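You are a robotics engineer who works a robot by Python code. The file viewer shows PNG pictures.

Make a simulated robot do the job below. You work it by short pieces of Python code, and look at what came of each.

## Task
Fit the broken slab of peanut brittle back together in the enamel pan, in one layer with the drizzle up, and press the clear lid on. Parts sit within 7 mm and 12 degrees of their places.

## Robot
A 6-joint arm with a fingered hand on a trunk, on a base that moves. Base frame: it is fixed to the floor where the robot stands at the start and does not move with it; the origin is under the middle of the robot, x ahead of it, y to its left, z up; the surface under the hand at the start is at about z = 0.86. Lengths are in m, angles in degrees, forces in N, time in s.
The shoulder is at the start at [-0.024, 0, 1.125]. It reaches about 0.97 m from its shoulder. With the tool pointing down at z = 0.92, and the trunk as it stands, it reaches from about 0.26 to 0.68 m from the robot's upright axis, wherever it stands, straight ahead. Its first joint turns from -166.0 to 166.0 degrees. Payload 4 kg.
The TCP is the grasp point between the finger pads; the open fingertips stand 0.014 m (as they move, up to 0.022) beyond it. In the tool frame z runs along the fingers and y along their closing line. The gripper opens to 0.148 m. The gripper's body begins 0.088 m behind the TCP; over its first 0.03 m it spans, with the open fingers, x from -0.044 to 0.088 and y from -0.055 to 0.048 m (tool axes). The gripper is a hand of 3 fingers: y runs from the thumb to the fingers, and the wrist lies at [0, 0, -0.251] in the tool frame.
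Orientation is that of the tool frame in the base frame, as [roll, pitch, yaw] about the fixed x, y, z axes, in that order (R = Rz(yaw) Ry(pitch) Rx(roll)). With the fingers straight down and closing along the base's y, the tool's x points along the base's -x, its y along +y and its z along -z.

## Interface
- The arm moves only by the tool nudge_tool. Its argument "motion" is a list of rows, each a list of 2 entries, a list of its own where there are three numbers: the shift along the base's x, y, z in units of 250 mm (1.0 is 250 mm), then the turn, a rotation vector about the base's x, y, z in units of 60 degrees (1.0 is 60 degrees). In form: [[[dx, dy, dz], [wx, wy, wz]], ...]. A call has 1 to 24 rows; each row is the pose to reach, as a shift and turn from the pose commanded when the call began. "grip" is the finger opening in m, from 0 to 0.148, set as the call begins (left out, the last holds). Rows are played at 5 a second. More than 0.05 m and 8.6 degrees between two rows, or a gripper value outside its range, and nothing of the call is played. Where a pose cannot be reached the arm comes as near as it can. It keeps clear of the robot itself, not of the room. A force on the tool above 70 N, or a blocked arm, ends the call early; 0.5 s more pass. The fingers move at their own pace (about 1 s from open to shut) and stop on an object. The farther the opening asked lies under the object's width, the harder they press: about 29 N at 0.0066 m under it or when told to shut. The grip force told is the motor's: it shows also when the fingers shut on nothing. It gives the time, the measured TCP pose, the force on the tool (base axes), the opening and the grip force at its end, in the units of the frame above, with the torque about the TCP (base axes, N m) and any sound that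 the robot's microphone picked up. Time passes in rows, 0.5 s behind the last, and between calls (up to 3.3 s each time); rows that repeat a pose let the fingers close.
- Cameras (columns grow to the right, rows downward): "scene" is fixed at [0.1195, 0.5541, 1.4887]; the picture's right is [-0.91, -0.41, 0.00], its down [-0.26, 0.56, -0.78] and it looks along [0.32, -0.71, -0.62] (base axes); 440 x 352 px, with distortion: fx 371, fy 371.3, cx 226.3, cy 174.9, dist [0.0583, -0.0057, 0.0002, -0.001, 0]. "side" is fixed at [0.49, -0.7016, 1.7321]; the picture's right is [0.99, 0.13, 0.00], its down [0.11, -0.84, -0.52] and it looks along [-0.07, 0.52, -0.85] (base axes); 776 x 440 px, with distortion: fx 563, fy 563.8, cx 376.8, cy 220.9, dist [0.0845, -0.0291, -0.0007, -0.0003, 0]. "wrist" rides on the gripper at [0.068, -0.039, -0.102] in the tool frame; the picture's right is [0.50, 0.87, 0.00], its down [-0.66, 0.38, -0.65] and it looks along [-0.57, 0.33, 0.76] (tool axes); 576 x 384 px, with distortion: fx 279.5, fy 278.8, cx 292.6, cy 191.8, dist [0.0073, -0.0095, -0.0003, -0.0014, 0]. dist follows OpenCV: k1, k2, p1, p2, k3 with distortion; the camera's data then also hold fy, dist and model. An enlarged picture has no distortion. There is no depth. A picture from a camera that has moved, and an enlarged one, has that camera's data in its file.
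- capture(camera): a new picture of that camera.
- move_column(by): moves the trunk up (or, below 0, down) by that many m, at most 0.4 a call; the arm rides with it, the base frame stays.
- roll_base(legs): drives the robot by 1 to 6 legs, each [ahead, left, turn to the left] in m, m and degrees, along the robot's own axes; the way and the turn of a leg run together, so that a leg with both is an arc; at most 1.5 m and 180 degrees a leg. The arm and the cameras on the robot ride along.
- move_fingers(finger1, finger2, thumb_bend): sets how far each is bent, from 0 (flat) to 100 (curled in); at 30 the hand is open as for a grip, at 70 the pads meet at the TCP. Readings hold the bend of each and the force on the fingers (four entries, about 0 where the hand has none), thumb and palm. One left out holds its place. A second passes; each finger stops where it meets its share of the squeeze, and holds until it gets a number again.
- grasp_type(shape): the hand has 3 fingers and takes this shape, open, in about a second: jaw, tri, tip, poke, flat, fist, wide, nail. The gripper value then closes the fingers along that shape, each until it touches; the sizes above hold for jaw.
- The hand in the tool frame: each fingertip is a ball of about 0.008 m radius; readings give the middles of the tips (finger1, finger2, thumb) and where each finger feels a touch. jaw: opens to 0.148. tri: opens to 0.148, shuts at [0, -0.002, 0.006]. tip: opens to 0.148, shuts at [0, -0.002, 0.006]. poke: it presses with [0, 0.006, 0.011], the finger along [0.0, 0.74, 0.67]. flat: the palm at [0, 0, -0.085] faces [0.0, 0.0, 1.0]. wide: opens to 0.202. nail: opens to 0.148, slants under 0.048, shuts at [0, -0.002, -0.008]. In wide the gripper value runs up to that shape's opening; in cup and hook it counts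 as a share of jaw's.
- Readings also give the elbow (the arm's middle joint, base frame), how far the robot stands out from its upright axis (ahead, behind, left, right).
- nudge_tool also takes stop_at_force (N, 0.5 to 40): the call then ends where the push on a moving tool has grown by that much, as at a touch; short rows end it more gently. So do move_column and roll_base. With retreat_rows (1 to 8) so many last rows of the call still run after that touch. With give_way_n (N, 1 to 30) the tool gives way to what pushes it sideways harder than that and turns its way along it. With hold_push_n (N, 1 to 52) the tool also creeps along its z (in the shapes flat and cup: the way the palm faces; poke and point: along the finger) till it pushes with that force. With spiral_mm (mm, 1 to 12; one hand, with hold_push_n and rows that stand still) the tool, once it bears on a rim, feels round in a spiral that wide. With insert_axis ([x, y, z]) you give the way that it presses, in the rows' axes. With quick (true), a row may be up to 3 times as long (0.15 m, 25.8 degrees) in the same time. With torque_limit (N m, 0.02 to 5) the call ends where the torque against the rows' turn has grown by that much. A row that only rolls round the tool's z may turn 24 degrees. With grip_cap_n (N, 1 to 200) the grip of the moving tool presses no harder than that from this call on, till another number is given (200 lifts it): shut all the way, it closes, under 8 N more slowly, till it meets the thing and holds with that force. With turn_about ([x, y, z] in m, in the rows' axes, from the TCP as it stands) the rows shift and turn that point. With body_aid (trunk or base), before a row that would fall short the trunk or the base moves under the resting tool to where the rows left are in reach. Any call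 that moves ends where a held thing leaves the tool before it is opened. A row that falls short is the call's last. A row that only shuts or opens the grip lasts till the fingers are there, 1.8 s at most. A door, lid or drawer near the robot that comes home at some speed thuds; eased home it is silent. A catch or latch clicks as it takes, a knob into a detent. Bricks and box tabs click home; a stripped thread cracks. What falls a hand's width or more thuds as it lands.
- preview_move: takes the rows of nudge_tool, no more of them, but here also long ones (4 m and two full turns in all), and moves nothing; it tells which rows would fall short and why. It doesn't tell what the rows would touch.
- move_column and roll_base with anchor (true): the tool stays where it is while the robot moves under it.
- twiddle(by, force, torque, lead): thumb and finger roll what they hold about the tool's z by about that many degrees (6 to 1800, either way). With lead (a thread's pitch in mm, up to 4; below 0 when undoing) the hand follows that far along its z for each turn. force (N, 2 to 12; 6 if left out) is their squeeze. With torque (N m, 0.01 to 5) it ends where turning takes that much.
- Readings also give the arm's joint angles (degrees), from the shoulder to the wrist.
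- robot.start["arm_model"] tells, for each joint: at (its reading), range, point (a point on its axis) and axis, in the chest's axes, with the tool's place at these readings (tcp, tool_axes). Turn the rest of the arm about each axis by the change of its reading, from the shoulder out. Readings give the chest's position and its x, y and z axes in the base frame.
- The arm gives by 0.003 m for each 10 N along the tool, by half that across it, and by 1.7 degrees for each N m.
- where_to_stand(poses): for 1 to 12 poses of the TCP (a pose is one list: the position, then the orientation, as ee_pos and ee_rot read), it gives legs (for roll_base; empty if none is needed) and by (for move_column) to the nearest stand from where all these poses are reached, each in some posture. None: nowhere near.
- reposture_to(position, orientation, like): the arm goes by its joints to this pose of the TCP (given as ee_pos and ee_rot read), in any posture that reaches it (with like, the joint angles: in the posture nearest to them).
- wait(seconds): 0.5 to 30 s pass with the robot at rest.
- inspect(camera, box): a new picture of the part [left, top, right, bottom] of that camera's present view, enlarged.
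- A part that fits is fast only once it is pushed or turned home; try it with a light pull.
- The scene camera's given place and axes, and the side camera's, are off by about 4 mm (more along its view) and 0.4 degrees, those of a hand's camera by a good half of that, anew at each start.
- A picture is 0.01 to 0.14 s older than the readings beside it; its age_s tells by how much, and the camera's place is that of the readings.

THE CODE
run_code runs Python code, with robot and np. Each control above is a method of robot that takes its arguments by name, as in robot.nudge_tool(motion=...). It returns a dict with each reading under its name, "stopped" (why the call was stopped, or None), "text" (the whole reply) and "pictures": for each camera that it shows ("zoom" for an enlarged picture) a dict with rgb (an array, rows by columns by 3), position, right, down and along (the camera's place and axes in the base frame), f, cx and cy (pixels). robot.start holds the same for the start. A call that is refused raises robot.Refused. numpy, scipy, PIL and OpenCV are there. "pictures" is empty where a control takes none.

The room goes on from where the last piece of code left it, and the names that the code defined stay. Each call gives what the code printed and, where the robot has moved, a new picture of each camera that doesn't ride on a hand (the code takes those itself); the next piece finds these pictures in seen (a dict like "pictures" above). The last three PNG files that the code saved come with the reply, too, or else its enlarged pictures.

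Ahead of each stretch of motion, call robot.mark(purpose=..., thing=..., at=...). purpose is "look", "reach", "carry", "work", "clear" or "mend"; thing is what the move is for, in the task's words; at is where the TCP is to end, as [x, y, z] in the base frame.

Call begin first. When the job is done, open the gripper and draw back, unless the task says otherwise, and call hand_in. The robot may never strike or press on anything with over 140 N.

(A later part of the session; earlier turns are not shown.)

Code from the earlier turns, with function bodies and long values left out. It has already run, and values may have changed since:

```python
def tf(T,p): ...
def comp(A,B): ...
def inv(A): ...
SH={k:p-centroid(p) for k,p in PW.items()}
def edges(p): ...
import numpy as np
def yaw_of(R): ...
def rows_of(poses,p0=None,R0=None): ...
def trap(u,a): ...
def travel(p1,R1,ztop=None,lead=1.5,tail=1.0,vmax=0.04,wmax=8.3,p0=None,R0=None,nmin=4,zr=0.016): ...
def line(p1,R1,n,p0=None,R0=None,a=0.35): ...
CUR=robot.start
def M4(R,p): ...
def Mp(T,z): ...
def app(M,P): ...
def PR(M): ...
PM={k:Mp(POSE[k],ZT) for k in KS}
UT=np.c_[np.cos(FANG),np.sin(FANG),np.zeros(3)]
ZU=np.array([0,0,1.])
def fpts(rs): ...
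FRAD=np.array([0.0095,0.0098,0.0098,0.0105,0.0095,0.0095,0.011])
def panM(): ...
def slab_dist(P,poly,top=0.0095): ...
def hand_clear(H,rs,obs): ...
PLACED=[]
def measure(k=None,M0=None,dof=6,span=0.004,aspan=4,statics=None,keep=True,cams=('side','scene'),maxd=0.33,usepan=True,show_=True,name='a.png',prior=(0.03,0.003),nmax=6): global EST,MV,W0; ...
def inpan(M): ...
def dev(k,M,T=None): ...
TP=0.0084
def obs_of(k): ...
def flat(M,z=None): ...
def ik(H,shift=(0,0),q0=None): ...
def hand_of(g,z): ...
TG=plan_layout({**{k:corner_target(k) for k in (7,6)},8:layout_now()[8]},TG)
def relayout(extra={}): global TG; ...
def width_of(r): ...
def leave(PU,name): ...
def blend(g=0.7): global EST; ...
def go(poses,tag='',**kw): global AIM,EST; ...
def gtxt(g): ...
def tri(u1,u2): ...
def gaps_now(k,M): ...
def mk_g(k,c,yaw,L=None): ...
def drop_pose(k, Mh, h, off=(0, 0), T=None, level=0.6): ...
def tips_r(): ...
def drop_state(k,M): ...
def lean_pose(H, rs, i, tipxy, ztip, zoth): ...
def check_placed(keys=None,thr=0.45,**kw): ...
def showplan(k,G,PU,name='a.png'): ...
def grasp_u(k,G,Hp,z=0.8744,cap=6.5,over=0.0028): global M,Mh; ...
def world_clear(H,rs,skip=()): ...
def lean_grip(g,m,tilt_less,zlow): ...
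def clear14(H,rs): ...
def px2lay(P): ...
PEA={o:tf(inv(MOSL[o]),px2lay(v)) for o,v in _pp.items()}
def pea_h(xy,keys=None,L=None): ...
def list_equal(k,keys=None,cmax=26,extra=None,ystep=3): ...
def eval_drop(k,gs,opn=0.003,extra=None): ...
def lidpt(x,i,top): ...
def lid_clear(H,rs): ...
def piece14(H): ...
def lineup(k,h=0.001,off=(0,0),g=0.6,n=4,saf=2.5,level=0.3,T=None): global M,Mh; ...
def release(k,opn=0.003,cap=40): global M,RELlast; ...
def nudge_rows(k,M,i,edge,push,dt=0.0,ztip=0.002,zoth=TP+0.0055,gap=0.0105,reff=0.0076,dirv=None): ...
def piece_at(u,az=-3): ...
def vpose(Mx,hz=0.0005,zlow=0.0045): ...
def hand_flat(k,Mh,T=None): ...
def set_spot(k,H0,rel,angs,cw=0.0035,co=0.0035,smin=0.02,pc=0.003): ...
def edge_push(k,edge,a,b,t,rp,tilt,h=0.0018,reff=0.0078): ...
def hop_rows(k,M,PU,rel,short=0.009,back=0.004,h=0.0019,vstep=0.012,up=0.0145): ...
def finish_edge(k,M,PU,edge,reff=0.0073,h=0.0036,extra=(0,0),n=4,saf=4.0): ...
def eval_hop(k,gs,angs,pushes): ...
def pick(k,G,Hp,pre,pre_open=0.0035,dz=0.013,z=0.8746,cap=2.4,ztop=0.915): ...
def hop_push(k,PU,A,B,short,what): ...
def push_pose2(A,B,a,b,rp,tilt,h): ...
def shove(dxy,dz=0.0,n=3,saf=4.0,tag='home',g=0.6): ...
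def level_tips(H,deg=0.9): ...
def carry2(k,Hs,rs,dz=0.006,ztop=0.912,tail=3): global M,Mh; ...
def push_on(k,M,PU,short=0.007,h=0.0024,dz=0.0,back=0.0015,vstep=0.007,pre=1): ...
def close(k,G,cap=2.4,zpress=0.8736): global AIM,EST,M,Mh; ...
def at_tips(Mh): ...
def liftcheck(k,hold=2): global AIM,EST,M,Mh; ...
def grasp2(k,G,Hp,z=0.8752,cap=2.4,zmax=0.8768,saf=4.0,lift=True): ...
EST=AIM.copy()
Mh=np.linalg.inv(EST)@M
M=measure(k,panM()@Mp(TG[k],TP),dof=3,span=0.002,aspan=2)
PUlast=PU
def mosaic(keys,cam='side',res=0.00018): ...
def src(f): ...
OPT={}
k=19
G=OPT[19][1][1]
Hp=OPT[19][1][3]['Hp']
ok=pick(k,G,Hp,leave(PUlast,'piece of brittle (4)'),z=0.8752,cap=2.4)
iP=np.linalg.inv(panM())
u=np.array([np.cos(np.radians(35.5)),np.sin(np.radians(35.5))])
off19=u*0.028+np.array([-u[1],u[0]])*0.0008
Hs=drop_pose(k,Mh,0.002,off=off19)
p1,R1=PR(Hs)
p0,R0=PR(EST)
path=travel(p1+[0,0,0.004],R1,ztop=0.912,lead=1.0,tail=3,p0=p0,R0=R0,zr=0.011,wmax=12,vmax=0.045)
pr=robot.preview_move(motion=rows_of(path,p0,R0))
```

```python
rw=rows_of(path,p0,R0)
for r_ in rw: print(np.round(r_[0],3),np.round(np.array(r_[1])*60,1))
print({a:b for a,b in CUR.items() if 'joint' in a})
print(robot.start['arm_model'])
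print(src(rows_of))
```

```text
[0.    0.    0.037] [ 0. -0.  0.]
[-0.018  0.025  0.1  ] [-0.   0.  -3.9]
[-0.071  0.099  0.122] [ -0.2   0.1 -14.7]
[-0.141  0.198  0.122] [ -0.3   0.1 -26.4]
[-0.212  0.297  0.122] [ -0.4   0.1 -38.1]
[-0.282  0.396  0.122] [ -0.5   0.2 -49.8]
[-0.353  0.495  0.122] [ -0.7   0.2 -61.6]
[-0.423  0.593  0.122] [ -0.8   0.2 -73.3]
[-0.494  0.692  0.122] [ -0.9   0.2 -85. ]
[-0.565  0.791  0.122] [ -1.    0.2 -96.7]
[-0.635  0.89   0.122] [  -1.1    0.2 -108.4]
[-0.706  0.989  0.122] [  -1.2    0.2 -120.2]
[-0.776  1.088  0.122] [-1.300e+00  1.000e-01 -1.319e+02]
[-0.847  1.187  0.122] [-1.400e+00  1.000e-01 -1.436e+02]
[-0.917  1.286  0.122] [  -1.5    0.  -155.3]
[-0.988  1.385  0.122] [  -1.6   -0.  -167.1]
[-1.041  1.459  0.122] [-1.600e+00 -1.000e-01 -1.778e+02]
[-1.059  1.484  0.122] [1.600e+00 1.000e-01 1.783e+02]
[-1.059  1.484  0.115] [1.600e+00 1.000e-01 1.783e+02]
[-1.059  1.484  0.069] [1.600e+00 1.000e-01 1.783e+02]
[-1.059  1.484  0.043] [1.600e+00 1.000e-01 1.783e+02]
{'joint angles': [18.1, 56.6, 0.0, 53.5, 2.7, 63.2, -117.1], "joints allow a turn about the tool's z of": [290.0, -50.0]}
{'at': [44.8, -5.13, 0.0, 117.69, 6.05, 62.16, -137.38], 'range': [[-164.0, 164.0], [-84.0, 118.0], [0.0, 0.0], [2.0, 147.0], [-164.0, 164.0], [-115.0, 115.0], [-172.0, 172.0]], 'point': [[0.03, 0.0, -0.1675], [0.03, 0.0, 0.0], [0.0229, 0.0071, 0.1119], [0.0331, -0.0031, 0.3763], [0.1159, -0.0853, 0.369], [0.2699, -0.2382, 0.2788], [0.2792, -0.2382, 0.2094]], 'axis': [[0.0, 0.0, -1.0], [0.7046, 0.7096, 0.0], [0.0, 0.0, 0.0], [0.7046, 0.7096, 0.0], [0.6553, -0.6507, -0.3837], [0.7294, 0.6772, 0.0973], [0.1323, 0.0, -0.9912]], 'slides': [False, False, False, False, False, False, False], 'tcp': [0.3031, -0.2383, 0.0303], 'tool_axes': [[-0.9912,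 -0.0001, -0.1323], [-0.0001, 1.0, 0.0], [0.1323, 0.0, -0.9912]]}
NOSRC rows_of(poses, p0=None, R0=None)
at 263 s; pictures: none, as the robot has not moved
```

```python
_rows_of0=rows_of
def rows_of(poses,p0=None,R0=None):
    rw=_rows_of0(poses,p0,R0); prev=np.zeros(3); out=[]
    for d_,w_ in rw:
        w_=np.array(w_,float); n_=np.linalg.norm(w_)
        if n_>1e-6:
            alt=w_*(1-6/n_)
            if np.linalg.norm(alt-prev)<np.linalg.norm(w_-prev): w_=alt
        prev=w_; out.append([list(map(float,d_)),list(map(float,w_))])
    return out
pr=robot.preview_move(motion=rows_of(path,p0,R0)); print(pr['text'][:400])
if 'would fall short' not in pr['text'][:30]:
    print(carry2(k,Hs,tips_r(),dz=0.004,ztop=0.912)); drop_state(k,M)
```

```text
every row is in reach
fingertips at the last pose, as now bent (base frame): [[0.429, -0.065, 0.888], [0.39, -0.07, 0.888], [0.406, -0.034, 0.887]]
21 clear [163 165 161 149 128 110  92  77  63  47  32  20  15  15  16  15  17  23
  24  16  11]
carry t 267.6 pos [0.4065, -0.0562, 0.8928] rot [179.9, 0.4, 6.4] F [0.4, -0.9, -0.7] w 0.0303 gf 2.1 bend [62.0, 62.0, 62.0] r [23.3 22.8 21.8] z [5.8 4.6 6. ] ff [1.7, 1.1, 0.0, 0.1, 1.8, 0.1] j7 112.8 
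hand [406.35 -54.53 892.58] yaw 6.48 tilt [-0.12  0.45] | -aim [-1.14  0.37  0.29] [ 0.17 -0.14  0.18] | -read [-0.2  0.2 -0.1] | st [4, 16, 5, 7, 17, 11] n 13+[5, 7] res 0.03/0.24 sd [0.12 0.12 0.17]
 piece 19: ztop 887.51 tilt [-0.77 -0.29] sd [0.44 0.46 0.16 0.08 0.1  0.13]
in hand [ 5.33 -2.09  5.03] [-179.37   -0.75 -171.82] tips (array([6.  , 7.51, 7.26]), array([-1.11,  0.55, -0.66]))
[23.17 16.34  0.99] ({6: np.float64(3.15)}, {('x', -1): [24.39, 25.04]})
True
dev [23.17 16.34  0.99] underside over tops [6.2 5.8 6.  6.4] tips over tops [5.4 5.8 5.6] 
  gaps ({6: np.float64(3.15)}, {('x', -1): [24.39, 25.04]}) hand to wall 11.7
at 268 s; pictures: scene, side, a.png
```

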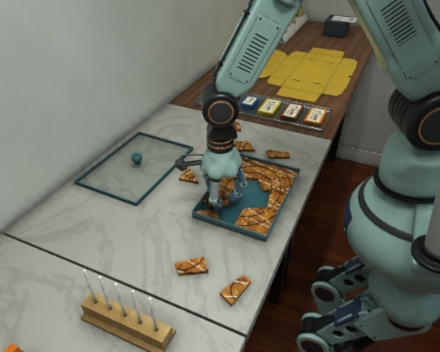

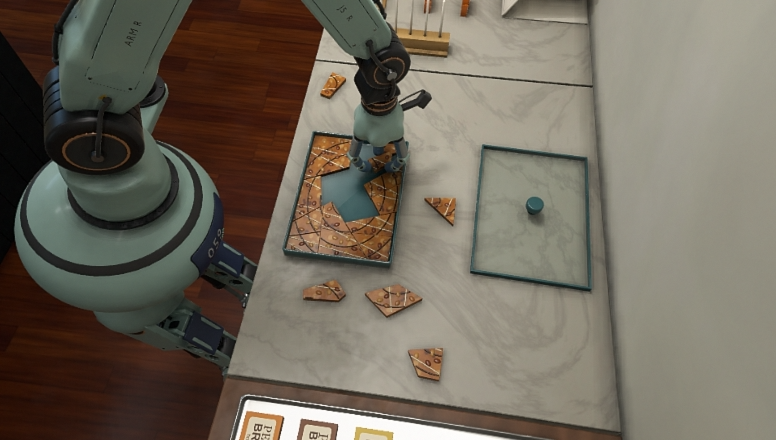

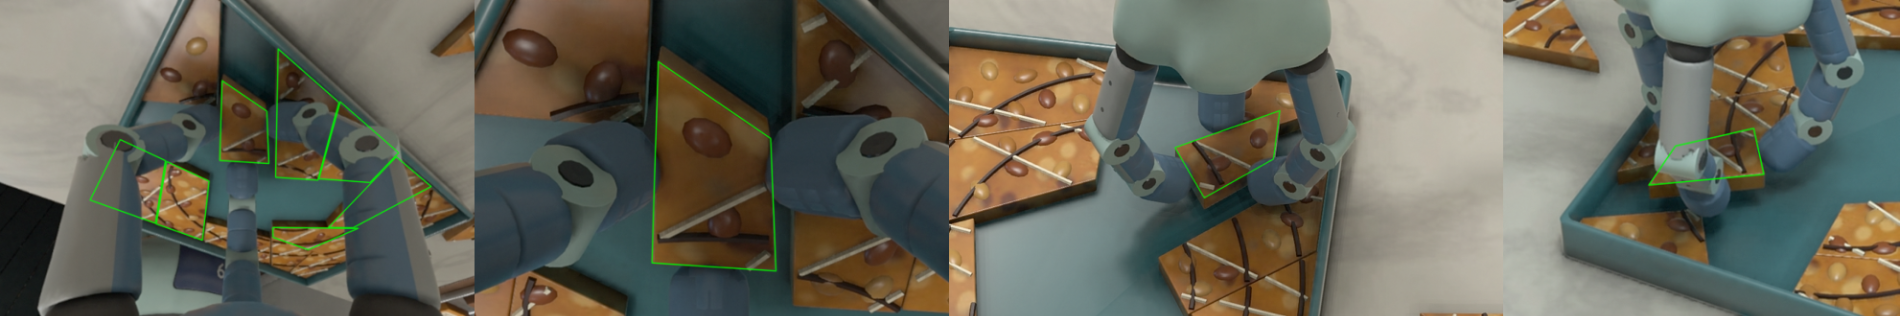

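```python
zb,bz=lineup(k,h=0.0015,off=off19+np.array([-u[1],u[0]])*0.0004,n=3)
g_=gaps_now(k,M)[0]
if all(v>1.5 for v in g_.values()) and zb.max()<0.0035: release(k,0.004)
```

```text
line up t 269.0 pos [0.4077, -0.0582, 0.8893] rot [-179.9, 0.0, 5.3] F [-0.5, 0.1, 0.8] w 0.0307 gf 2.6 bend [62.0, 62.0, 62.0] r [23.5 22.8 21.8] z [4.9 4.6 6. ] ff [2.0, 1.1, 0.0, 0.0, 2.2, 0.1] j7 113.8 STOP stopped in row 3: the force on the tool changed by as much as was asked; the commanded pose now lies on the row's line, as far along as the tool got
hand [407.45 -55.52 888.15] yaw 5.47 tilt [ 0.05 -0.04] | -aim [ 0.1  -0.15  0.21] [-0.15 -0.26 -0.02] | -read [-0.   0.6 -0.2] | st [4, 6, 16, 5, 7, 17] n 13+[5, 7] res 0.04/0.24 sd [0.11 0.09 0.15]
 piece 19: ztop 883.06 tilt [-0.79 -0.97] sd [0.45 0.47 0.17 0.09 0.1  0.13]
in hand [ 5.25 -2.08  5.09] [-179.2    -0.97 -171.84] tips (array([6.28, 7.43, 7.23]), array([-0.25,  0.64, -0.52]))
touch [[0.0162, 0.0067, 0.0055], [-0.0142, 0.0083, 0.0046], [0.0033, -0.0173, 0.0073]]
dev [22.06 17.41  0.  ] underside over tops [2.  1.6 1.2 1.9] tips over tops [1.2 1.1 1.2] 
  gaps ({}, {('x', -1): [23.3, 23.48]}) hand to wall 8.0
release t 269.9 pos [0.4077, -0.0582, 0.8894] rot [-179.9, 0.0, 5.3] F [0.5, 0.1, 0.7] w 0.0359 gf 0.1 bend [61.0, 60.0, 61.0] r [25.6 26.2 24.5] z [5.1 5.9 6. ] ff [0.4, 0.0, 0.0, 0.0, 0.1, 0.0] j7 113.8 
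hand [407.43 -55.56 888.22] yaw 5.46 tilt [ 0.07 -0.04] | -aim [-0.02 -0.04  0.07] [ 0.02 -0.   -0.02] | -read [-0.1  0.6 -0.2] | st [4, 6, 16, 5, 7, 17] n 13+[5, 8] res 0.05/0.19 sd [0.1  0.09 0.14]
 piece 19: ztop 873.17 tilt [-0.34 -0.52] sd [0.34 0.38 0.14 0.06 0.08 0.09]
[20.71 16.21 -1.05] moved [-1.35 -1.2  -1.05] ({}, {('x', -1): [21.97, 21.64]}) None
at 270 s; pictures: scene, side, a.png
```

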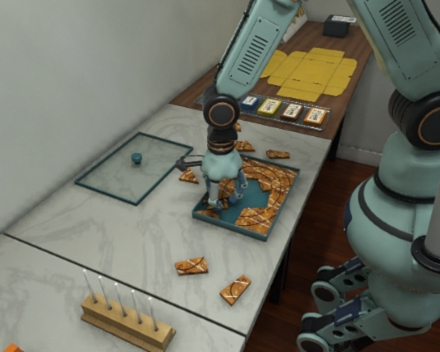

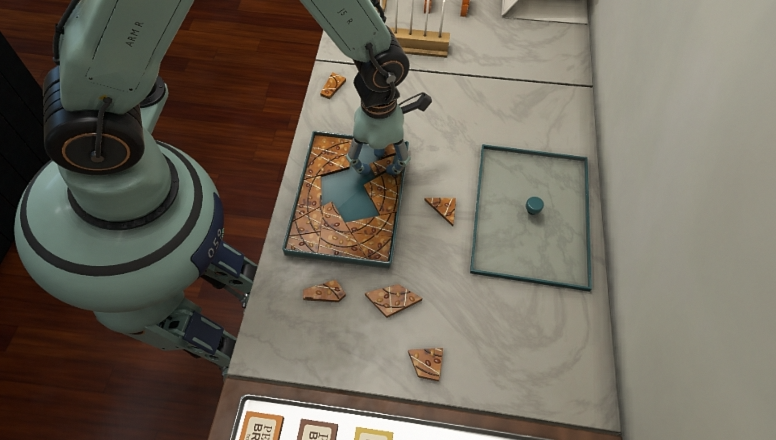

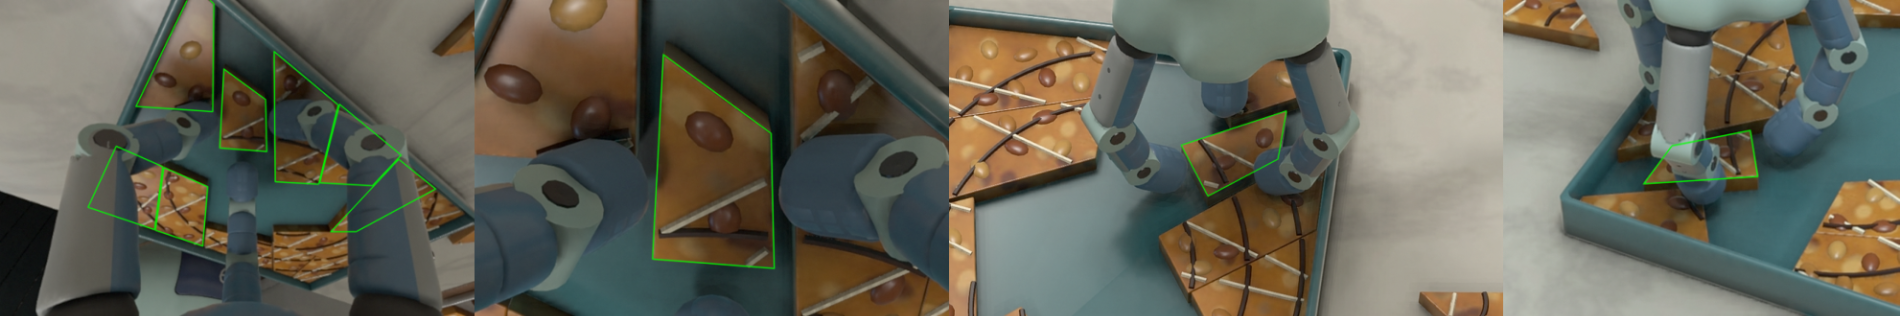

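```python
M=flat(M); p=tf(TG[k],SH[k]); e,n,Ln=edges(p); print(np.round(p*1000,1),np.round(Ln*1000,1))
for rp in (0.010,0.012,0.014):
  for tilt in (0,8,15,22):
    for dt in (-0.002,0.0):
        t=(Ln[2]-rp*3**.5)/2+dt
        PU=edge_push(k,2,2,0,t,rp,tilt,h=0.002); H=PU['H']; B=app(H,UT*rp+ZU*0.006)
        w,ob=hand_clear(H,PU['rp'],obs_of(k)); sp=(slab_dist(app(H,fpts(PU['rp'])),p,0.0084)-FRAD)
        q=ik(panM()@H)
        print(rp,tilt,dt,'wall',round(w.min()*1000,1),'laid',np.round(ob*1000,1).tolist() if np.ndim(ob)==1 else round(ob.min()*1000,1),'piece',np.round(sp.min(1)*1000,1),sp.argmin(1),'third',np.round(B[1]*1000,1),'yaw',round(yaw_of(PR(panM()@H)[1])),np.round(q[0]) if isinstance(q,tuple) else np.round(q))
```

```text
[[ -89.7  -91.7]
 [ -89.5 -119.2]
 [ -45.9  -92.9]
 [ -62.2  -66.8]] [27.5 50.9 30.7 37.1]
0.01 0 -0.002 wall 12.2 laid [-1.4, 15.0, -0.7] piece [-1.9 15.  -1.9] [0 0 0] third [-33.7 -69.5  10. ] yaw 2 [-24.  24. 123.  -7.  26. 119.]
0.01 0 0.0 wall 11.2 laid [-2.6, 13.1, -0.2] piece [-1.9 15.  -1.9] [0 0 0] third [-34.7 -67.8  10. ] yaw 2 [-24.  24. 123.  -7.  26. 118.]
0.01 8 -0.002 wall 10.2 laid [-1.9, 15.2, -1.6] piece [-2.4 15.  -2.1] [1 0 0] third [-33.8 -69.5  12.1] yaw 2 [-25.  28. 116.  -7.  38. 119.]
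0.01 8 0.0 wall 9.1 laid [-3.1, 13.3, -1.1] piece [-2.4 15.  -2.1] [1 0 0] third [-34.9 -67.8  12.1] yaw 2 [-24.  28. 116.  -7.  38. 119.]
0.01 15 -0.002 wall 7.6 laid [-2.4, 15.5, -2.4] piece [-3.2 15.  -2.3] [1 0 0] third [-34.1 -69.7  13.9] yaw 2 [-25.  31. 110.  -7.  47. 119.]
0.01 15 0.0 wall 6.8 laid [-3.7, 13.6, -1.8] piece [-3.2 15.  -2.3] [1 0 0] third [-35.2 -68.   13.9] yaw 2 [-25.  31. 109.  -7.  47. 119.]
0.01 22 -0.002 wall 4.5 laid [-2.9, 15.9, -3.3] piece [-4.  14.8 -2.5] [1 0 1] third [-34.6 -70.   15.6] yaw 2 [-25.  35. 103.  -6.  57. 119.]
0.01 22 0.0 wall 3.7 laid [-4.3, 14.1, -2.6] piece [-4.  14.8 -2.5] [1 0 1] third [-35.7 -68.3  15.6] yaw 2 [-25.  35. 103.  -6.  57. 119.]
0.012 0 -0.002 wall 11.7 laid [-2.2, 15.5, -1.1] piece [-1.9 18.  -1.9] [0 0 0] third [-31.1 -67.9  10. ] yaw 2 [-24.  24. 123.  -7.  26. 119.]
0.012 0 0.0 wall 10.7 laid [-3.1, 13.6, -0.4] piece [-1.9 18.  -1.9] [0 0 0] third [-32.2 -66.2  10. ] yaw 2 [-24.  24. 123.  -7.  26. 118.]
0.012 8 -0.002 wall 9.7 laid [-2.8, 15.8, -1.5] piece [-2.2 18.  -2.1] [1 0 0] third [-31.3 -68.   12.5] yaw 2 [-25.  28. 116.  -7.  37. 119.]
0.012 8 0.0 wall 8.6 laid [-3.7, 13.9, -1.3] piece [-2.1 18.  -2.1] [0 0 0] third [-32.3 -66.3  12.5] yaw 2 [-24.  28. 116.  -7.  38. 119.]
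0.012 15 -0.002 wall 7.6 laid [-3.3, 16.2, -2.4] piece [-3.  18.  -2.3] [1 0 0] third [-31.7 -68.2  14.7] yaw 2 [-25.  31. 110.  -7.  47. 119.]
0.012 15 0.0 wall 6.9 laid [-4.3, 14.3, -2.2] piece [-2.8 18.  -2.3] [1 0 0] third [-32.7 -66.5  14.7] yaw 2 [-25.  31. 110.  -7.  47. 119.]
0.012 22 -0.002 wall 4.5 laid [-3.9, 16.7, -3.2] piece [-3.9 17.8 -2.4] [1 0 0] third [-32.2 -68.6  16.7] yaw 2 [-25.  35. 103.  -6.  57. 119.]
0.012 22 0.0 wall 3.8 laid [-5.0, 14.9, -3.0] piece [-3.6 17.8 -2.4] [1 0 0] third [-33.3 -66.9  16.7] yaw 2 [-25.  35. 103.  -6.  57. 119.]
0.014 0 -0.002 wall 11.3 laid [-2.8, 16.1, -1.7] piece [-1.9 20.9 -1.9] [0 0 0] third [-28.6 -66.3  10. ] yaw 2 [-24.  24. 123.  -7.  26. 119.]
0.014 0 0.0 wall 10.3 laid [-3.2, 14.1, -1.0] piece [-1.9 20.9 -1.9] [0 0 0] third [-29.6 -64.6  10. ] yaw 2 [-24.  24. 123.  -7.  26. 118.]
0.014 8 -0.002 wall 9.2 laid [-3.4, 16.4, -1.9] piece [-2.1 21.  -2.1] [0 0 0] third [-28.8 -66.4  12.9] yaw 2 [-25.  28. 116.  -7.  37. 119.]
0.014 8 0.0 wall 8.2 laid [-3.8, 14.5, -1.4] piece [-2.1 21.  -2.1] [0 0 0] third [-29.8 -64.7  12.9] yaw 2 [-24.  28. 116.  -7.  37. 119.]
0.014 15 -0.002 wall 7.4 laid [-4.0, 16.9, -2.2] piece [-2.7 21.  -2.3] [1 0 0] third [-29.2 -66.7  15.4] yaw 2 [-25.  31. 110.  -7.  47. 119.]
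0.014 15 0.0 wall 6.4 laid [-4.4, 15.0, -2.2] piece [-2.3 21.  -2.3] [0 0 0] third [-30.3 -65.   15.4] yaw 2 [-25.  31. 110.  -7.  47. 119.]
0.014 22 -0.002 wall 4.5 laid [-4.6, 17.6, -3.1] piece [-3.5 20.8 -2.4] [1 0 0] third [-29.9 -67.1  17.9] yaw 2 [-25.  35. 103.  -6.  57. 119.]
0.014 22 0.0 wall 3.9 laid [-5.1, 15.8, -3.1] piece [-2.8 20.8 -2.4] [1 0 0] third [-30.9 -65.4  17.9] yaw 2 [-25.  35. 103.  -6.  57. 119.]
at 270 s; pictures: none, as the robot has not moved
```

```python
rp=0.010; t=(Ln[2]-rp*3**.5)/2-0.002
PU=edge_push(k,2,2,0,t,rp,0,h=0.0028); a_,b_=2,0
T=inpan(M); X=comp(T,inv(TG[k])); d=np.array(TG[k][1:])-T[1:]; dist=np.linalg.norm(d); d/=dist; PU['d']=d
A1,B1=tf(X,PU['Ba'])-d*0.004,tf(X,PU['Bb'])-d*0.004; rs=PU['rp']
H=iP@EST; Hh=H.copy(); Hh[2,3]+=0.005; H1=push_pose2(A1,B1,a_,b_,rs,0,0.0145)
pu,Ru=PR(Hh); p1,R1=PR(H1)
A=[M4(R,p_) for p_,R in line(p1,R1,4,pu,Ru,a=0.3)]; A=[Hh]+A
short=0.005; A2,B2=PU['Ba']-d*short,PU['Bb']-d*short
B=[push_pose2(A1,B1,a_,b_,rs,0,h_) for h_ in (0.0145,0.0125,0.007,0.0028)]+[push_pose2(A1+(A2-A1)*q_,B1+(B2-B1)*q_,a_,b_,rs,0,0.0028) for q_ in trap(np.arange(1,6)/5,0.3)]
Q=np.vstack([tf(inpan(PM[o_]),PEA[o_]) for o_ in (4,6) if o_ in PEA]); Q3=np.c_[Q,np.full(len(Q),TP-0.001)]
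for rows_,r_ in ((A,tips_r()),(B,rs)):
    for h_ in rows_:
        w,ob=hand_clear(h_,r_,obs_of(k)); P=app(h_,fpts(r_)); pe=(np.linalg.norm(P[:,:,None]-Q3[None,None],axis=-1).min(2)-FRAD-0.0046).min()
        print(np.round(h_[:3,3]*1000,1),'wall',round(w.min()*1000,1),'laid',np.round(ob*1000,1),'pea',round(pe*1000,1))
print(FRAD)
A=[PR(panM()@x) for x in A]; B=[PR(panM()@x) for x in B]
```

```text
[-43.6 -72.8  28.6] wall 11.4 laid [ 4.9 17.6  5. ] pea 6.3
[-39.7 -70.4  28.7] wall 14.7 laid [ 5.2 18.6  5.9] pea 8.5
[-30.7 -64.9  28.8] wall 22.2 laid [ 5.9 18.8 11.5] pea 11.7
[-21.6 -59.3  29. ] wall 30.0 laid [ 6.5 17.1 19.5] pea 16.0
[-17.8 -56.9  29. ] wall 33.6 laid [ 6.8 17.1 22.7] pea 13.2
[-17.8 -56.9  29. ] wall 39.8 laid [11.6 18.5 23. ] pea 18.7
[-17.8 -56.9  27. ] wall 38.1 laid [10.2 17.5 22.1] pea 17.4
[-17.8 -56.9  21.5] wall 33.4 laid [ 5.6 14.9 20.4] pea 14.2
[-17.8 -56.9  17.3] wall 30.0 laid [ 2.3 13.2 19.8] pea 12.0
[-19.7 -58.4  17.3] wall 29.2 laid [ 2.2 13.5 21.7] pea 13.4
[-25.  -62.3  17.3] wall 27.0 laid [ 1.8 14.6 17.4] pea 13.3
[-30.8 -66.6  17.3] wall 24.3 laid [ 1.4 15.9 10.8] pea 11.2
[-36.1 -70.6  17.3] wall 19.2 laid [ 1.  15.8  5. ] pea 10.7
[-38.  -72.   17.3] wall 17.4 laid [ 0.9 15.6  3.1] pea 9.7
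[0.0095 0.0098 0.0098 0.0105 0.0095 0.0095 0.011 ]
at 270 s; pictures: none, as the robot has not moved
```

```python
robot.mark(purpose='work',thing='push piece of brittle (19) into its corner',at=[float(x) for x in (panM()@PU['H'])[:3,3]])
blend(0.3)
go(A,'hop')
go(B,'push',grip=width_of(0.010),grip_cap_n=40,stop_at_force=4.5)
M=measure(k,panM()@Mp(np.array(TG[k])-np.r_[0,d*short],TP),dof=3,span=0.004,aspan=5); print(dev(k,M),gaps_now(k,M),CUR.get('touch'))
```

```text
hop t 271.2 pos [0.3825, -0.0726, 0.8949] rot [177.0, -1.6, 0.3] F [0.1, 0.2, 1.0] w 0.0385 gf 0.0 bend [60.0, 60.0, 60.0] r [26.4 26.2 27.7] z [5.8 5.9 6.4] ff [0.0, 0.1, 0.1, 0.0, 0.0, 0.0] j7 129.5 
push t 275.2 pos [0.4045, -0.0582, 0.8815] rot [176.9, -1.5, 1.2] F [0.5, 0.0, 0.5] w 0.0046 gf 0.1 bend [69.0, 69.0, 68.0] r [9.5 9.7 9.9] z [6.  5.1 5.3] ff [0.1, 0.1, 0.0, 0.1, 0.1, 0.0] j7 128.4 
hand [403.3  -56.18 882.07] yaw 1.22 tilt [-3.14 -1.53] | -aim [1.43 0.1  0.13] [-0.03  0.36 -0.32] | -read [-0.5  0.1  0. ] | st [4, 16, 5, 7, 17, 3] n 18+[2, 4] res 0.04/0.24 sd [0.12 0.12 0.12]
 piece 19: ztop 873.00 tilt [0. 0.] sd [0.42 0.15 0.17]
[ 1.74  4.64 -3.66] ({6: np.float64(3.82), 4: np.float64(0.32)}, {('x', -1): [3.09, 1.5]}) None
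at 275 s; pictures: scene, side, a.png
```

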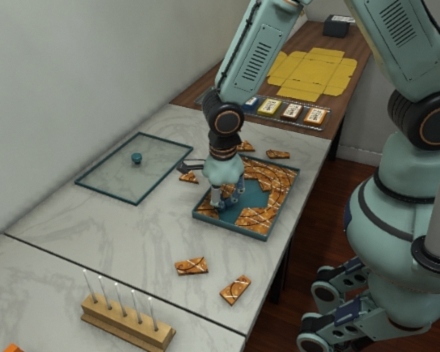

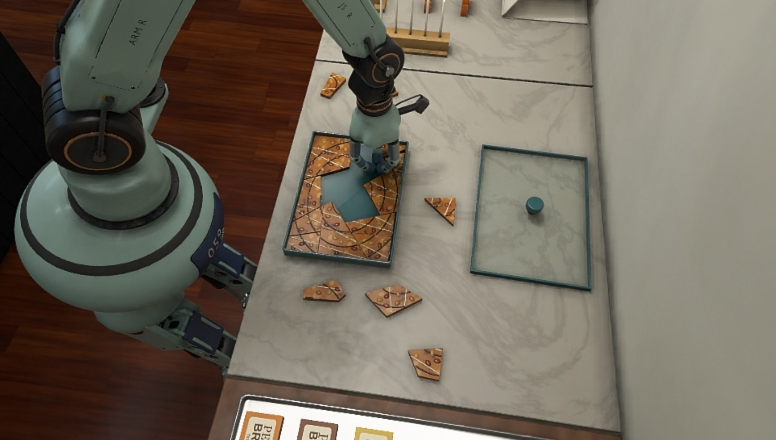

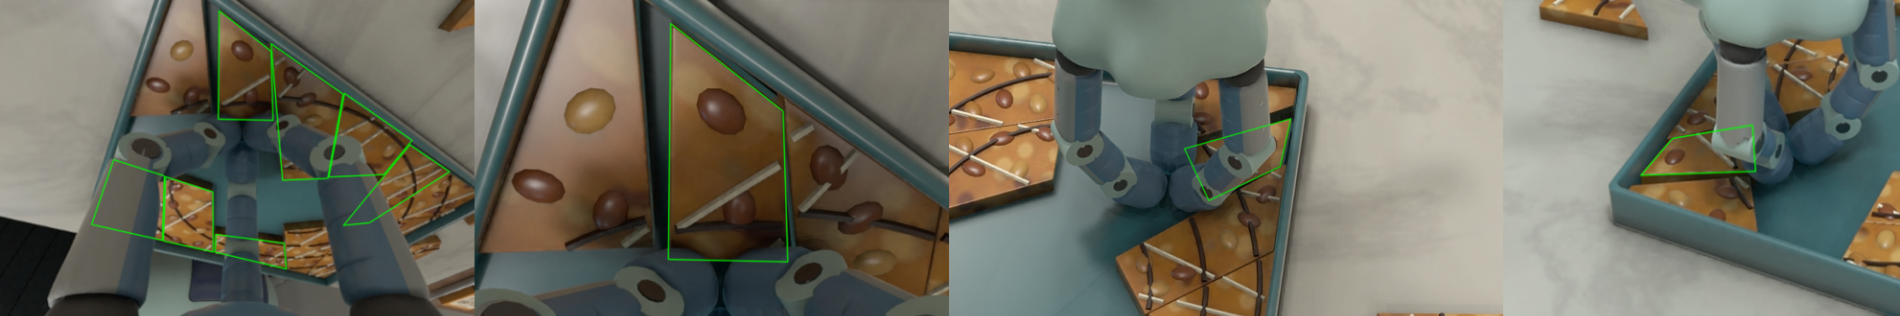

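```python
def finish2(k,M,PU,edge,reff=0.0075,h=0.0028,extra=(0,0),dang=0.0,n=4,saf=4.0,slide=0.0):
    H=iP@EST; rp=tips_r(); B=app(H,UT*rp[:,None]+ZU*0.006)[:,:2]; p=tf(inpan(M),SH[k]); e,nn,Ln=edges(p); a,b=PU['a'],PU['b']
    print('tip gaps now',np.round([(B[i]-p[edge])@nn[edge]*1000 for i in (a,b)],1),'t',np.round([(B[i]-p[edge])@e[edge]*1000 for i in (a,b)],1))
    t=(B[a]-p[edge])@e[edge]+slide; T=np.array(TG[k],float)+np.r_[np.radians(dang),extra]; q=tf(T,SH[k]); e2,n2,_=edges(q); A=q[edge]+e2[edge]*t+n2[edge]*reff; Bb=A+e2[edge]*np.sign((B[b]-B[a])@e[edge])*PU['rp'][0]*3**.5
    H1=push_pose2(A,Bb,a,b,PU['rp'],PU['tilt'],h); print('move',np.round((H1-H)[:3,3]*1000,1),'clear',[np.round(x.min()*1000,1) for x in hand_clear(H1,rp,obs_of(k))])
    return go(line(*PR(panM()@H1),n,a=0.3),'home',stop_at_force=saf)
blend(0.6)
finish2(k,M,PU,2,reff=0.008,extra=(-0.0004,-0.0003),slide=-0.0015)
M=measure(k,panM()@Mp(TG[k],TP),dof=3,span=0.004,aspan=5); print(dev(k,M),gaps_now(k,M),CUR.get('touch'))
```

```text
tip gaps now [8.7 7.9] t [ 4.6 21.3]
move [-2.4 -4.6 -0.1] clear [np.float64(14.6), np.float64(-1.2)]
home t 276.4 pos [0.405, -0.0525, 0.8816] rot [176.9, -1.8, 1.6] F [-0.3, 0.0, 0.4] w 0.0046 gf 0.1 bend [69.0, 69.0, 68.0] r [9.5 9.7 9.9] z [6.  5.1 5.3] ff [0.1, 0.1, 0.0, 0.1, 0.0, 0.0] j7 129.0 
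hand [404.01 -52.32 880.94] yaw 1.55 tilt [-3.12 -1.82] | -aim [-1.21 -0.67 -1.  ] [-0.01  0.09  0.02] | -read [-0.7 -0.7 -1. ] | st [4, 6, 16, 5, 7, 17] n 14+[3, 4] res 0.05/0.41 sd [0.14 0.18 0.17]
 piece 19: ztop 873.00 tilt [0. 0.] sd [0.27 0.12 0.14]
[-0.86  1.26 -1.43] ({6: np.float64(2.86), 4: np.float64(1.64)}, {('x', -1): [0.42, -0.1]}) None
at 276 s; pictures: scene, side, a.png
```

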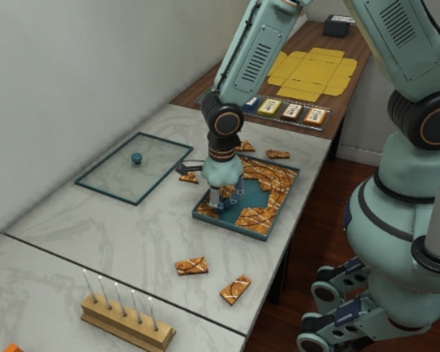

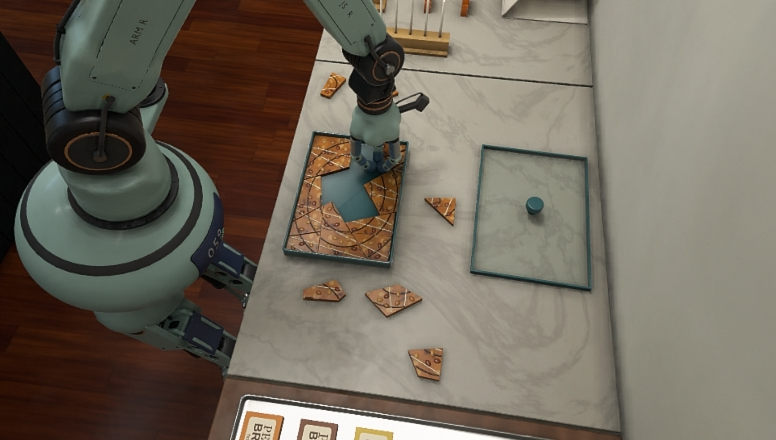

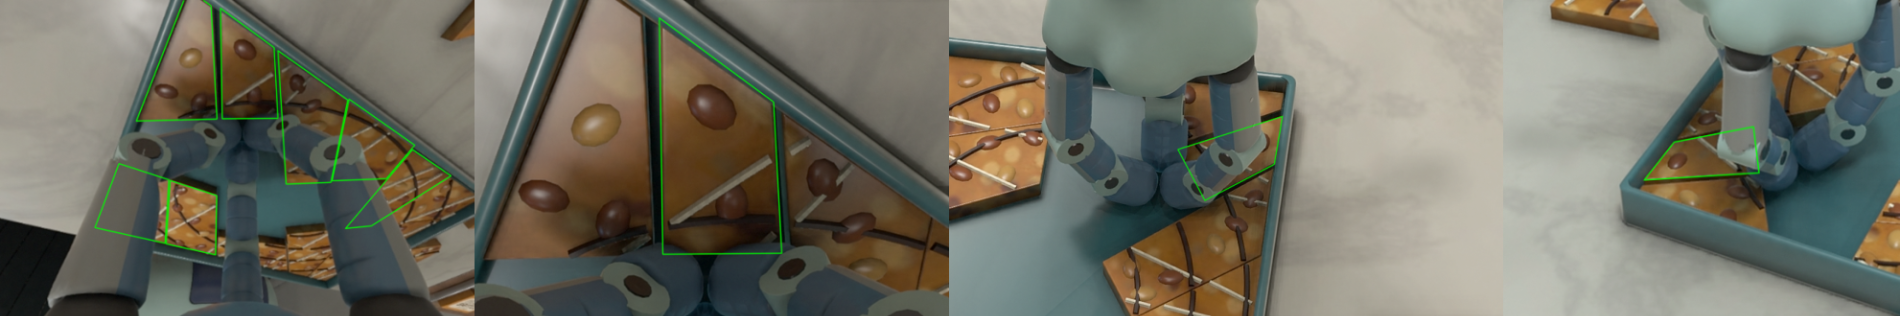

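```python
PM[k]=flat(M); PLACED.append(k); PUlast={'d':PU['d']}; RELlast=tips_r(); relayout()
k=18; gs=list_equal(18,ystep=2,cmax=16)
for g in gs:
    if g['yaw']<60:
        out=[]
        for s in (10,13,16,19,22):
            off=np.array([np.cos(np.radians(106)),np.sin(np.radians(106))])*s/1000
            H0=hand_of(g,0.0142+0.0098); H0[:2,3]+=off; B=g['B']+off
            out.append((s,round(hand_clear(H0,g['r']+0.003,[])[0].min()*1000,1),np.round(np.maximum(pea_h(B),pea_h(B+g['D']*0.003))*1000,1).tolist()))
        print(g['yaw'],out)
```

```text
18 dev [-0.1  0.9] -0.3 {5: 1.9, 6: 1.7, 7: 1.7, 12: 1.4, 0: 1.6, 19: 2.1}
12 dev [-0.3  1. ] -0.5 {4: 1.9, 5: 2.0, 10: 1.4, 19: 1.3, 18: 1.4, 6: 3.1, 13: 1.6}
2 dev [-0.1  1. ] 0.1 {1: 1.2, 11: 2.8, 17: 1.2, 16: 2.1, 4: 2.7}
yaw 6 r [31. 31. 31.] edges [1 3 2] inc [25.  5. 10.] marg [11. 11. 21.] cone 14 bary [0.26 0.34 0.4 ] peanut [3.6 0.5 0. ]
yaw 8 r [30. 30. 30.] edges [1 3 2] inc [23.  7.  8.] marg [12. 10. 23.] cone 12 bary [0.26 0.33 0.4 ] peanut [3.6 0.  0. ]
yaw 10 r [30. 30. 30.] edges [1 3 2] inc [21.  9.  6.] marg [13.  9. 24.] cone 9 bary [0.27 0.32 0.41] peanut [3.5 0.  0. ]
yaw 12 r [30. 30. 30.] edges [1 3 2] inc [19. 11.  4.] marg [14.  8. 25.] cone 6 bary [0.28 0.31 0.41] peanut [3.3 0.  0. ]
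yaw 14 r [30. 30. 30.] edges [1 3 2] inc [17. 13.  2.] marg [15.  7. 27.] cone 4 bary [0.29 0.3  0.41] peanut [3.1 0.  0. ]
yaw 16 r [30. 30. 30.] edges [1 3 2] inc [15. 15.  0.] marg [16.  6. 28.] cone 0 bary [0.3  0.29 0.41] peanut [2.8 0.  0. ]
yaw 18 r [30. 30. 30.] edges [1 3 2] inc [13. 17.  2.] marg [17.  5. 27.] cone 4 bary [0.32 0.28 0.41] peanut [2.4 0.  0. ]
6 [(10, np.float64(3.6), [2.1, 1.7, 0.0]), (13, np.float64(6.1), [2.5, 0.9, 0.0]), (16, np.float64(8.7), [2.3, 2.0, 0.0]), (19, np.float64(11.3), [1.6, 2.6, 0.0]), (22, np.float64(14.1), [0.5, 2.7, 0.0])]
8 [(10, np.float64(2.7), [2.4, 1.7, 0.0]), (13, np.float64(5.2), [2.6, 0.9, 0.0]), (16, np.float64(7.7), [2.3, 1.6, 0.0]), (19, np.float64(10.3), [1.4, 2.4, 0.0]), (22, np.float64(13.0), [1.2, 2.6, 0.0])]
10 [(10, np.float64(1.9), [2.7, 1.7, 0.0]), (13, np.float64(4.2), [2.7, 1.1, 0.0]), (16, np.float64(6.7), [2.2, 1.0, 0.0]), (19, np.float64(9.4), [1.1, 2.0, 0.0]), (22, np.float64(12.0), [1.8, 2.5, 0.0])]
12 [(10, np.float64(1.1), [2.8, 1.6, 0.0]), (13, np.float64(3.4), [2.7, 1.2, 0.0]), (16, np.float64(5.8), [2.0, 0.4, 0.0]), (19, np.float64(8.4), [0.9, 1.6, 0.0]), (22, np.float64(11.0), [2.2, 2.3, 0.0])]
14 [(10, np.float64(0.4), [2.9, 1.4, 0.0]), (13, np.float64(2.5), [2.6, 1.2, 0.0]), (16, np.float64(4.9), [1.8, 0.4, 0.0]), (19, np.float64(7.4), [1.5, 1.2, 0.0]), (22, np.float64(10.1), [2.6, 2.0, 0.0])]
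16 [(10, np.float64(-0.3), [3.0, 1.2, 0.0]), (13, np.float64(1.7), [2.5, 1.2, 0.0]), (16, np.float64(4.0), [1.4, 0.6, 0.0]), (19, np.float64(6.5), [2.1, 0.6, 0.0]), (22, np.float64(9.1), [3.0, 1.6, 0.0])]
18 [(10, np.float64(-1.0), [3.0, 0.9, 0.0]), (13, np.float64(1.0), [2.3, 1.1, 0.0]), (16, np.float64(3.2), [1.2, 0.7, 0.0]), (19, np.float64(5.6), [2.5, 0.0, 0.0]), (22, np.float64(8.2), [3.2, 1.2, 0.0])]
at 276 s; pictures: none, as the robot has not moved
```

```python
G=[g for g in gs if g['yaw']==14][0]; o=eval_drop(18,[G]); G=o[0][1]; Hp=o[0][3]['Hp']
pre=leave(PUlast,'piece of brittle (19)'); print([np.round(p_,4).tolist() for p_,R in pre],[np.round(R.as_euler('xyz',degrees=True),1).tolist() for p_,R in pre])
pre=[(p_,PR(EST)[1]) for p_,R in pre]
ok=pick(k,G,Hp,pre,z=0.8752,cap=2.4); print(ok)
```

```text
0 24 14 [1 3 2] cone 4 {'turn': [9.0, 183.0], 'j7': [55, -66], 'tc': 53.0, 'wall': np.float64(-7.6)} 
1 544 134 [2 1 3] cone 4 {'turn': [129.0, 177.0], 'j7': [-65, 174], 'tc': 45.4, 'wall': np.float64(-7.6)} 
2 561 254 [3 2 1] cone 4 {'turn': [111.0, 183.0], 'j7': [175, 54], 'tc': 45.4, 'wall': np.float64(-7.6)} 
[[0.4024, -0.0535, 0.8829], [0.4008, -0.0548, 0.8919], [0.4, -0.0554, 0.9049], [0.4, -0.0554, 0.9129]] [[176.8, -1.7, 1.6], [176.8, -1.7, 1.6], [177.3, -1.5, 1.6], [177.8, -1.2, 1.6]]
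clear [16 19 26 35]
leave t 277.7 pos [0.3996, -0.056, 0.9145] rot [177.1, -1.8, 1.4] F [0.4, -0.6, -0.6] w 0.0046 gf 0.0 bend [69.0, 69.0, 68.0] r [9.5 9.7 9.9] z [6.  5.1 5.3] ff [0.0, 0.1, 0.0, 0.0, 0.0, 0.1] j7 127.0 
15 clear [ 25  23  20  20  19  17  17  21  28  38  60  90 108 103  98]
over t 281.0 pos [0.5348, -0.4204, 0.8897] rot [-180.0, 0.2, 9.9] F [-0.5, -0.5, -0.1] w 0.0512 gf 0.0 bend [56.0, 56.0, 56.0] r [33.6 34.1 33.8] z [5.8 5.6 6.2] ff [0.0, 0.1, 0.1, 0.0, 0.1, 0.0] j7 55.3 
hand [ 534.76 -418.62  890.08] yaw 10.00 tilt [0.07 0.01] | -aim [1.64 1.3  1.76] [ 0.07  0.01 -0.09] | -read [ 0.8 -0.1  0.8] | st [18, 13, 12] n 16+[0, 0] res 0.04/0.27 sd [0.1  0.11 0.13]
pan: n 23 sides [0, 1, 2, 3] res 0.037 moved [ 0.    0.02 -0.  ] []
8 dev [ 0.26  0.32 -0.01] change [ 0.26  0.3  -0.01] n 6 [0, 1, 2, 3] res 0.08/0.21 
7 dev [-0.17 -0.28 -0.08] change [-0.18 -0.3  -0.08] n 2 [2, 3] res 0.01/0.01 
6 dev [0.05 0.19 0.23] change [0.04 0.17 0.23] n 4 [0, 2, 3] res 0.09/0.26 
5 dev [-0.08  0.15 -0.09] change [-0.09  0.13 -0.09] n 4 [0, 1, 2, 3] res 0.04/0.07 
3 dev [ 0.03 -0.09 -0.06] change [ 0.03 -0.11 -0.06] n 6 [0, 1, 2, 3] res 0.05/0.20 
9 dev [0.2  0.21 0.17] change [0.2  0.19 0.17] n 7 [0, 1, 2, 3] res 0.13/0.25 
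15 dev [-0.12  0.39 -0.13] change [-0.12  0.37 -0.13] n 7 [0, 1, 2, 3] res 0.07/0.40 
11 dev [ 0.02  0.09 -0.23] change [ 0.02  0.07 -0.23] n 9 [0, 1, 2, 3] res 0.15/0.39 WEAK
14 dev [-0.35  0.34 -0.4 ] change [-0.35  0.32 -0.4 ] n 5 [0, 1, 2, 3] res 0.05/0.26 
17 dev [-0.15  0.24 -0.03] change [-0.15  0.22 -0.03] n 5 [0, 1, 2, 3] res 0.13/0.25 
16 dev [-0.09  0.39 -0.13] change [-0.09  0.37 -0.13] n 4 [0, 1, 2, 3] res 0.09/0.16 
4 dev [-0.05  0.37 -0.13] change [-0.05  0.35 -0.13] n 3 [0, 1, 2] res 0.07/0.18 
19 dev [ 0.06 -0.06  0.06] change [ 0.05 -0.08  0.06] n 6 [0, 1, 2, 3] res 0.06/0.21 
down t 282.3 pos [0.5321, -0.4207, 0.8768] rot [179.7, -0.6, 10.0] F [-0.7, -0.3, -0.5] w 0.0512 gf 0.0 bend [56.0, 56.0, 56.0] r [33.6 34.1 33.8] z [5.8 5.6 6.2] ff [0.0, 0.1, 0.0, 0.1, 0.0, 0.0] j7 54.8 
hand [ 531.94 -419.61  876.01] yaw 10.02 tilt [-0.27 -0.73] | -aim [-1.18  0.31  0.81] [-0.11 -0.3  -0.07] | -read [-0.3  0.2 -0.3] | st [18, 13, 12] n 14+[0, 0] res 0.04/0.27 sd [0.09 0.11 0.13]
touch None
close t 284.0 pos [0.5324, -0.4218, 0.8745] rot [179.6, -0.6, 10.1] F [0.5, 0.6, 3.4] w 0.0416 gf 2.1 bend [59.0, 59.0, 59.0] r [28.6 28.  28.4] z [5.9 5.4 6.5] ff [2.4, 4.5, 0.0, 0.0, 2.1, 0.0] j7 54.9 
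hand [ 531.85 -419.99  875.1 ] yaw 9.99 tilt [-0.23 -0.73] | -aim [-0.09 -0.38  1.5 ] [ 0.04  0.   -0.03] | -read [-0.2  0.   1. ] | st [13, 12] n 9+[4, 7] res 0.05/0.18 sd [0.17 0.11 0.16]
 piece 18: ztop 869.15 tilt [-0.14 -0.27] sd [0.23 0.27 0.29 0.14 0.1  0.1 ]
in hand [ 0.86 -0.89  5.95] [-179.91   -0.45   10.43] tips (array([5.64, 6.38, 6.86]), array([ 0.27,  0.41, -0.64]))
shift [-0.23 -0.47  0.03] -0.4 [[0.0197, 0.0119, 0.0066], [-0.0222, 0.0109, 0.0098], [-0.0004, -0.0213, 0.0064]]
lift t 285.1 pos [0.5323, -0.4214, 0.8811] rot [179.7, -0.6, 10.0] F [0.3, -0.7, -0.2] w 0.0421 gf 1.9 bend [59.0, 59.0, 59.0] r [28.6 28.6 28.4] z [5.9 5.6 6.5] ff [1.8, 2.2, 0.0, 0.0, 1.8, 0.1] j7 54.8 
hand [ 532.01 -419.71  881.62] yaw 9.99 tilt [-0.29 -0.72] | -aim [ 0.07 -0.1  -0.98] [-0.03  0.   -0.03] | -read [-0.1 -0.1  0.1] | st [13, 12] n 11+[4, 7] res 0.03/0.18 sd [0.15 0.12 0.16]
 piece 18: ztop 875.46 tilt [-0.37  0.26] sd [0.24 0.28 0.3  0.13 0.11 0.1 ]
in hand [ 0.49 -0.62  6.17] [179.9   -0.98  11.6 ] tips (array([6.1 , 6.66, 7.11]), array([ 0.71,  0.16, -0.39]))
top at tips [6.5  5.86 6.12] slip [0.38 0.02 0.24] [[0.0178, 0.013, 0.0061], [-0.0191, 0.0117, 0.0062], [0.0001, -0.0218, 0.0063]]
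True
at 285 s; pictures: scene, side, b.png, a.png
```

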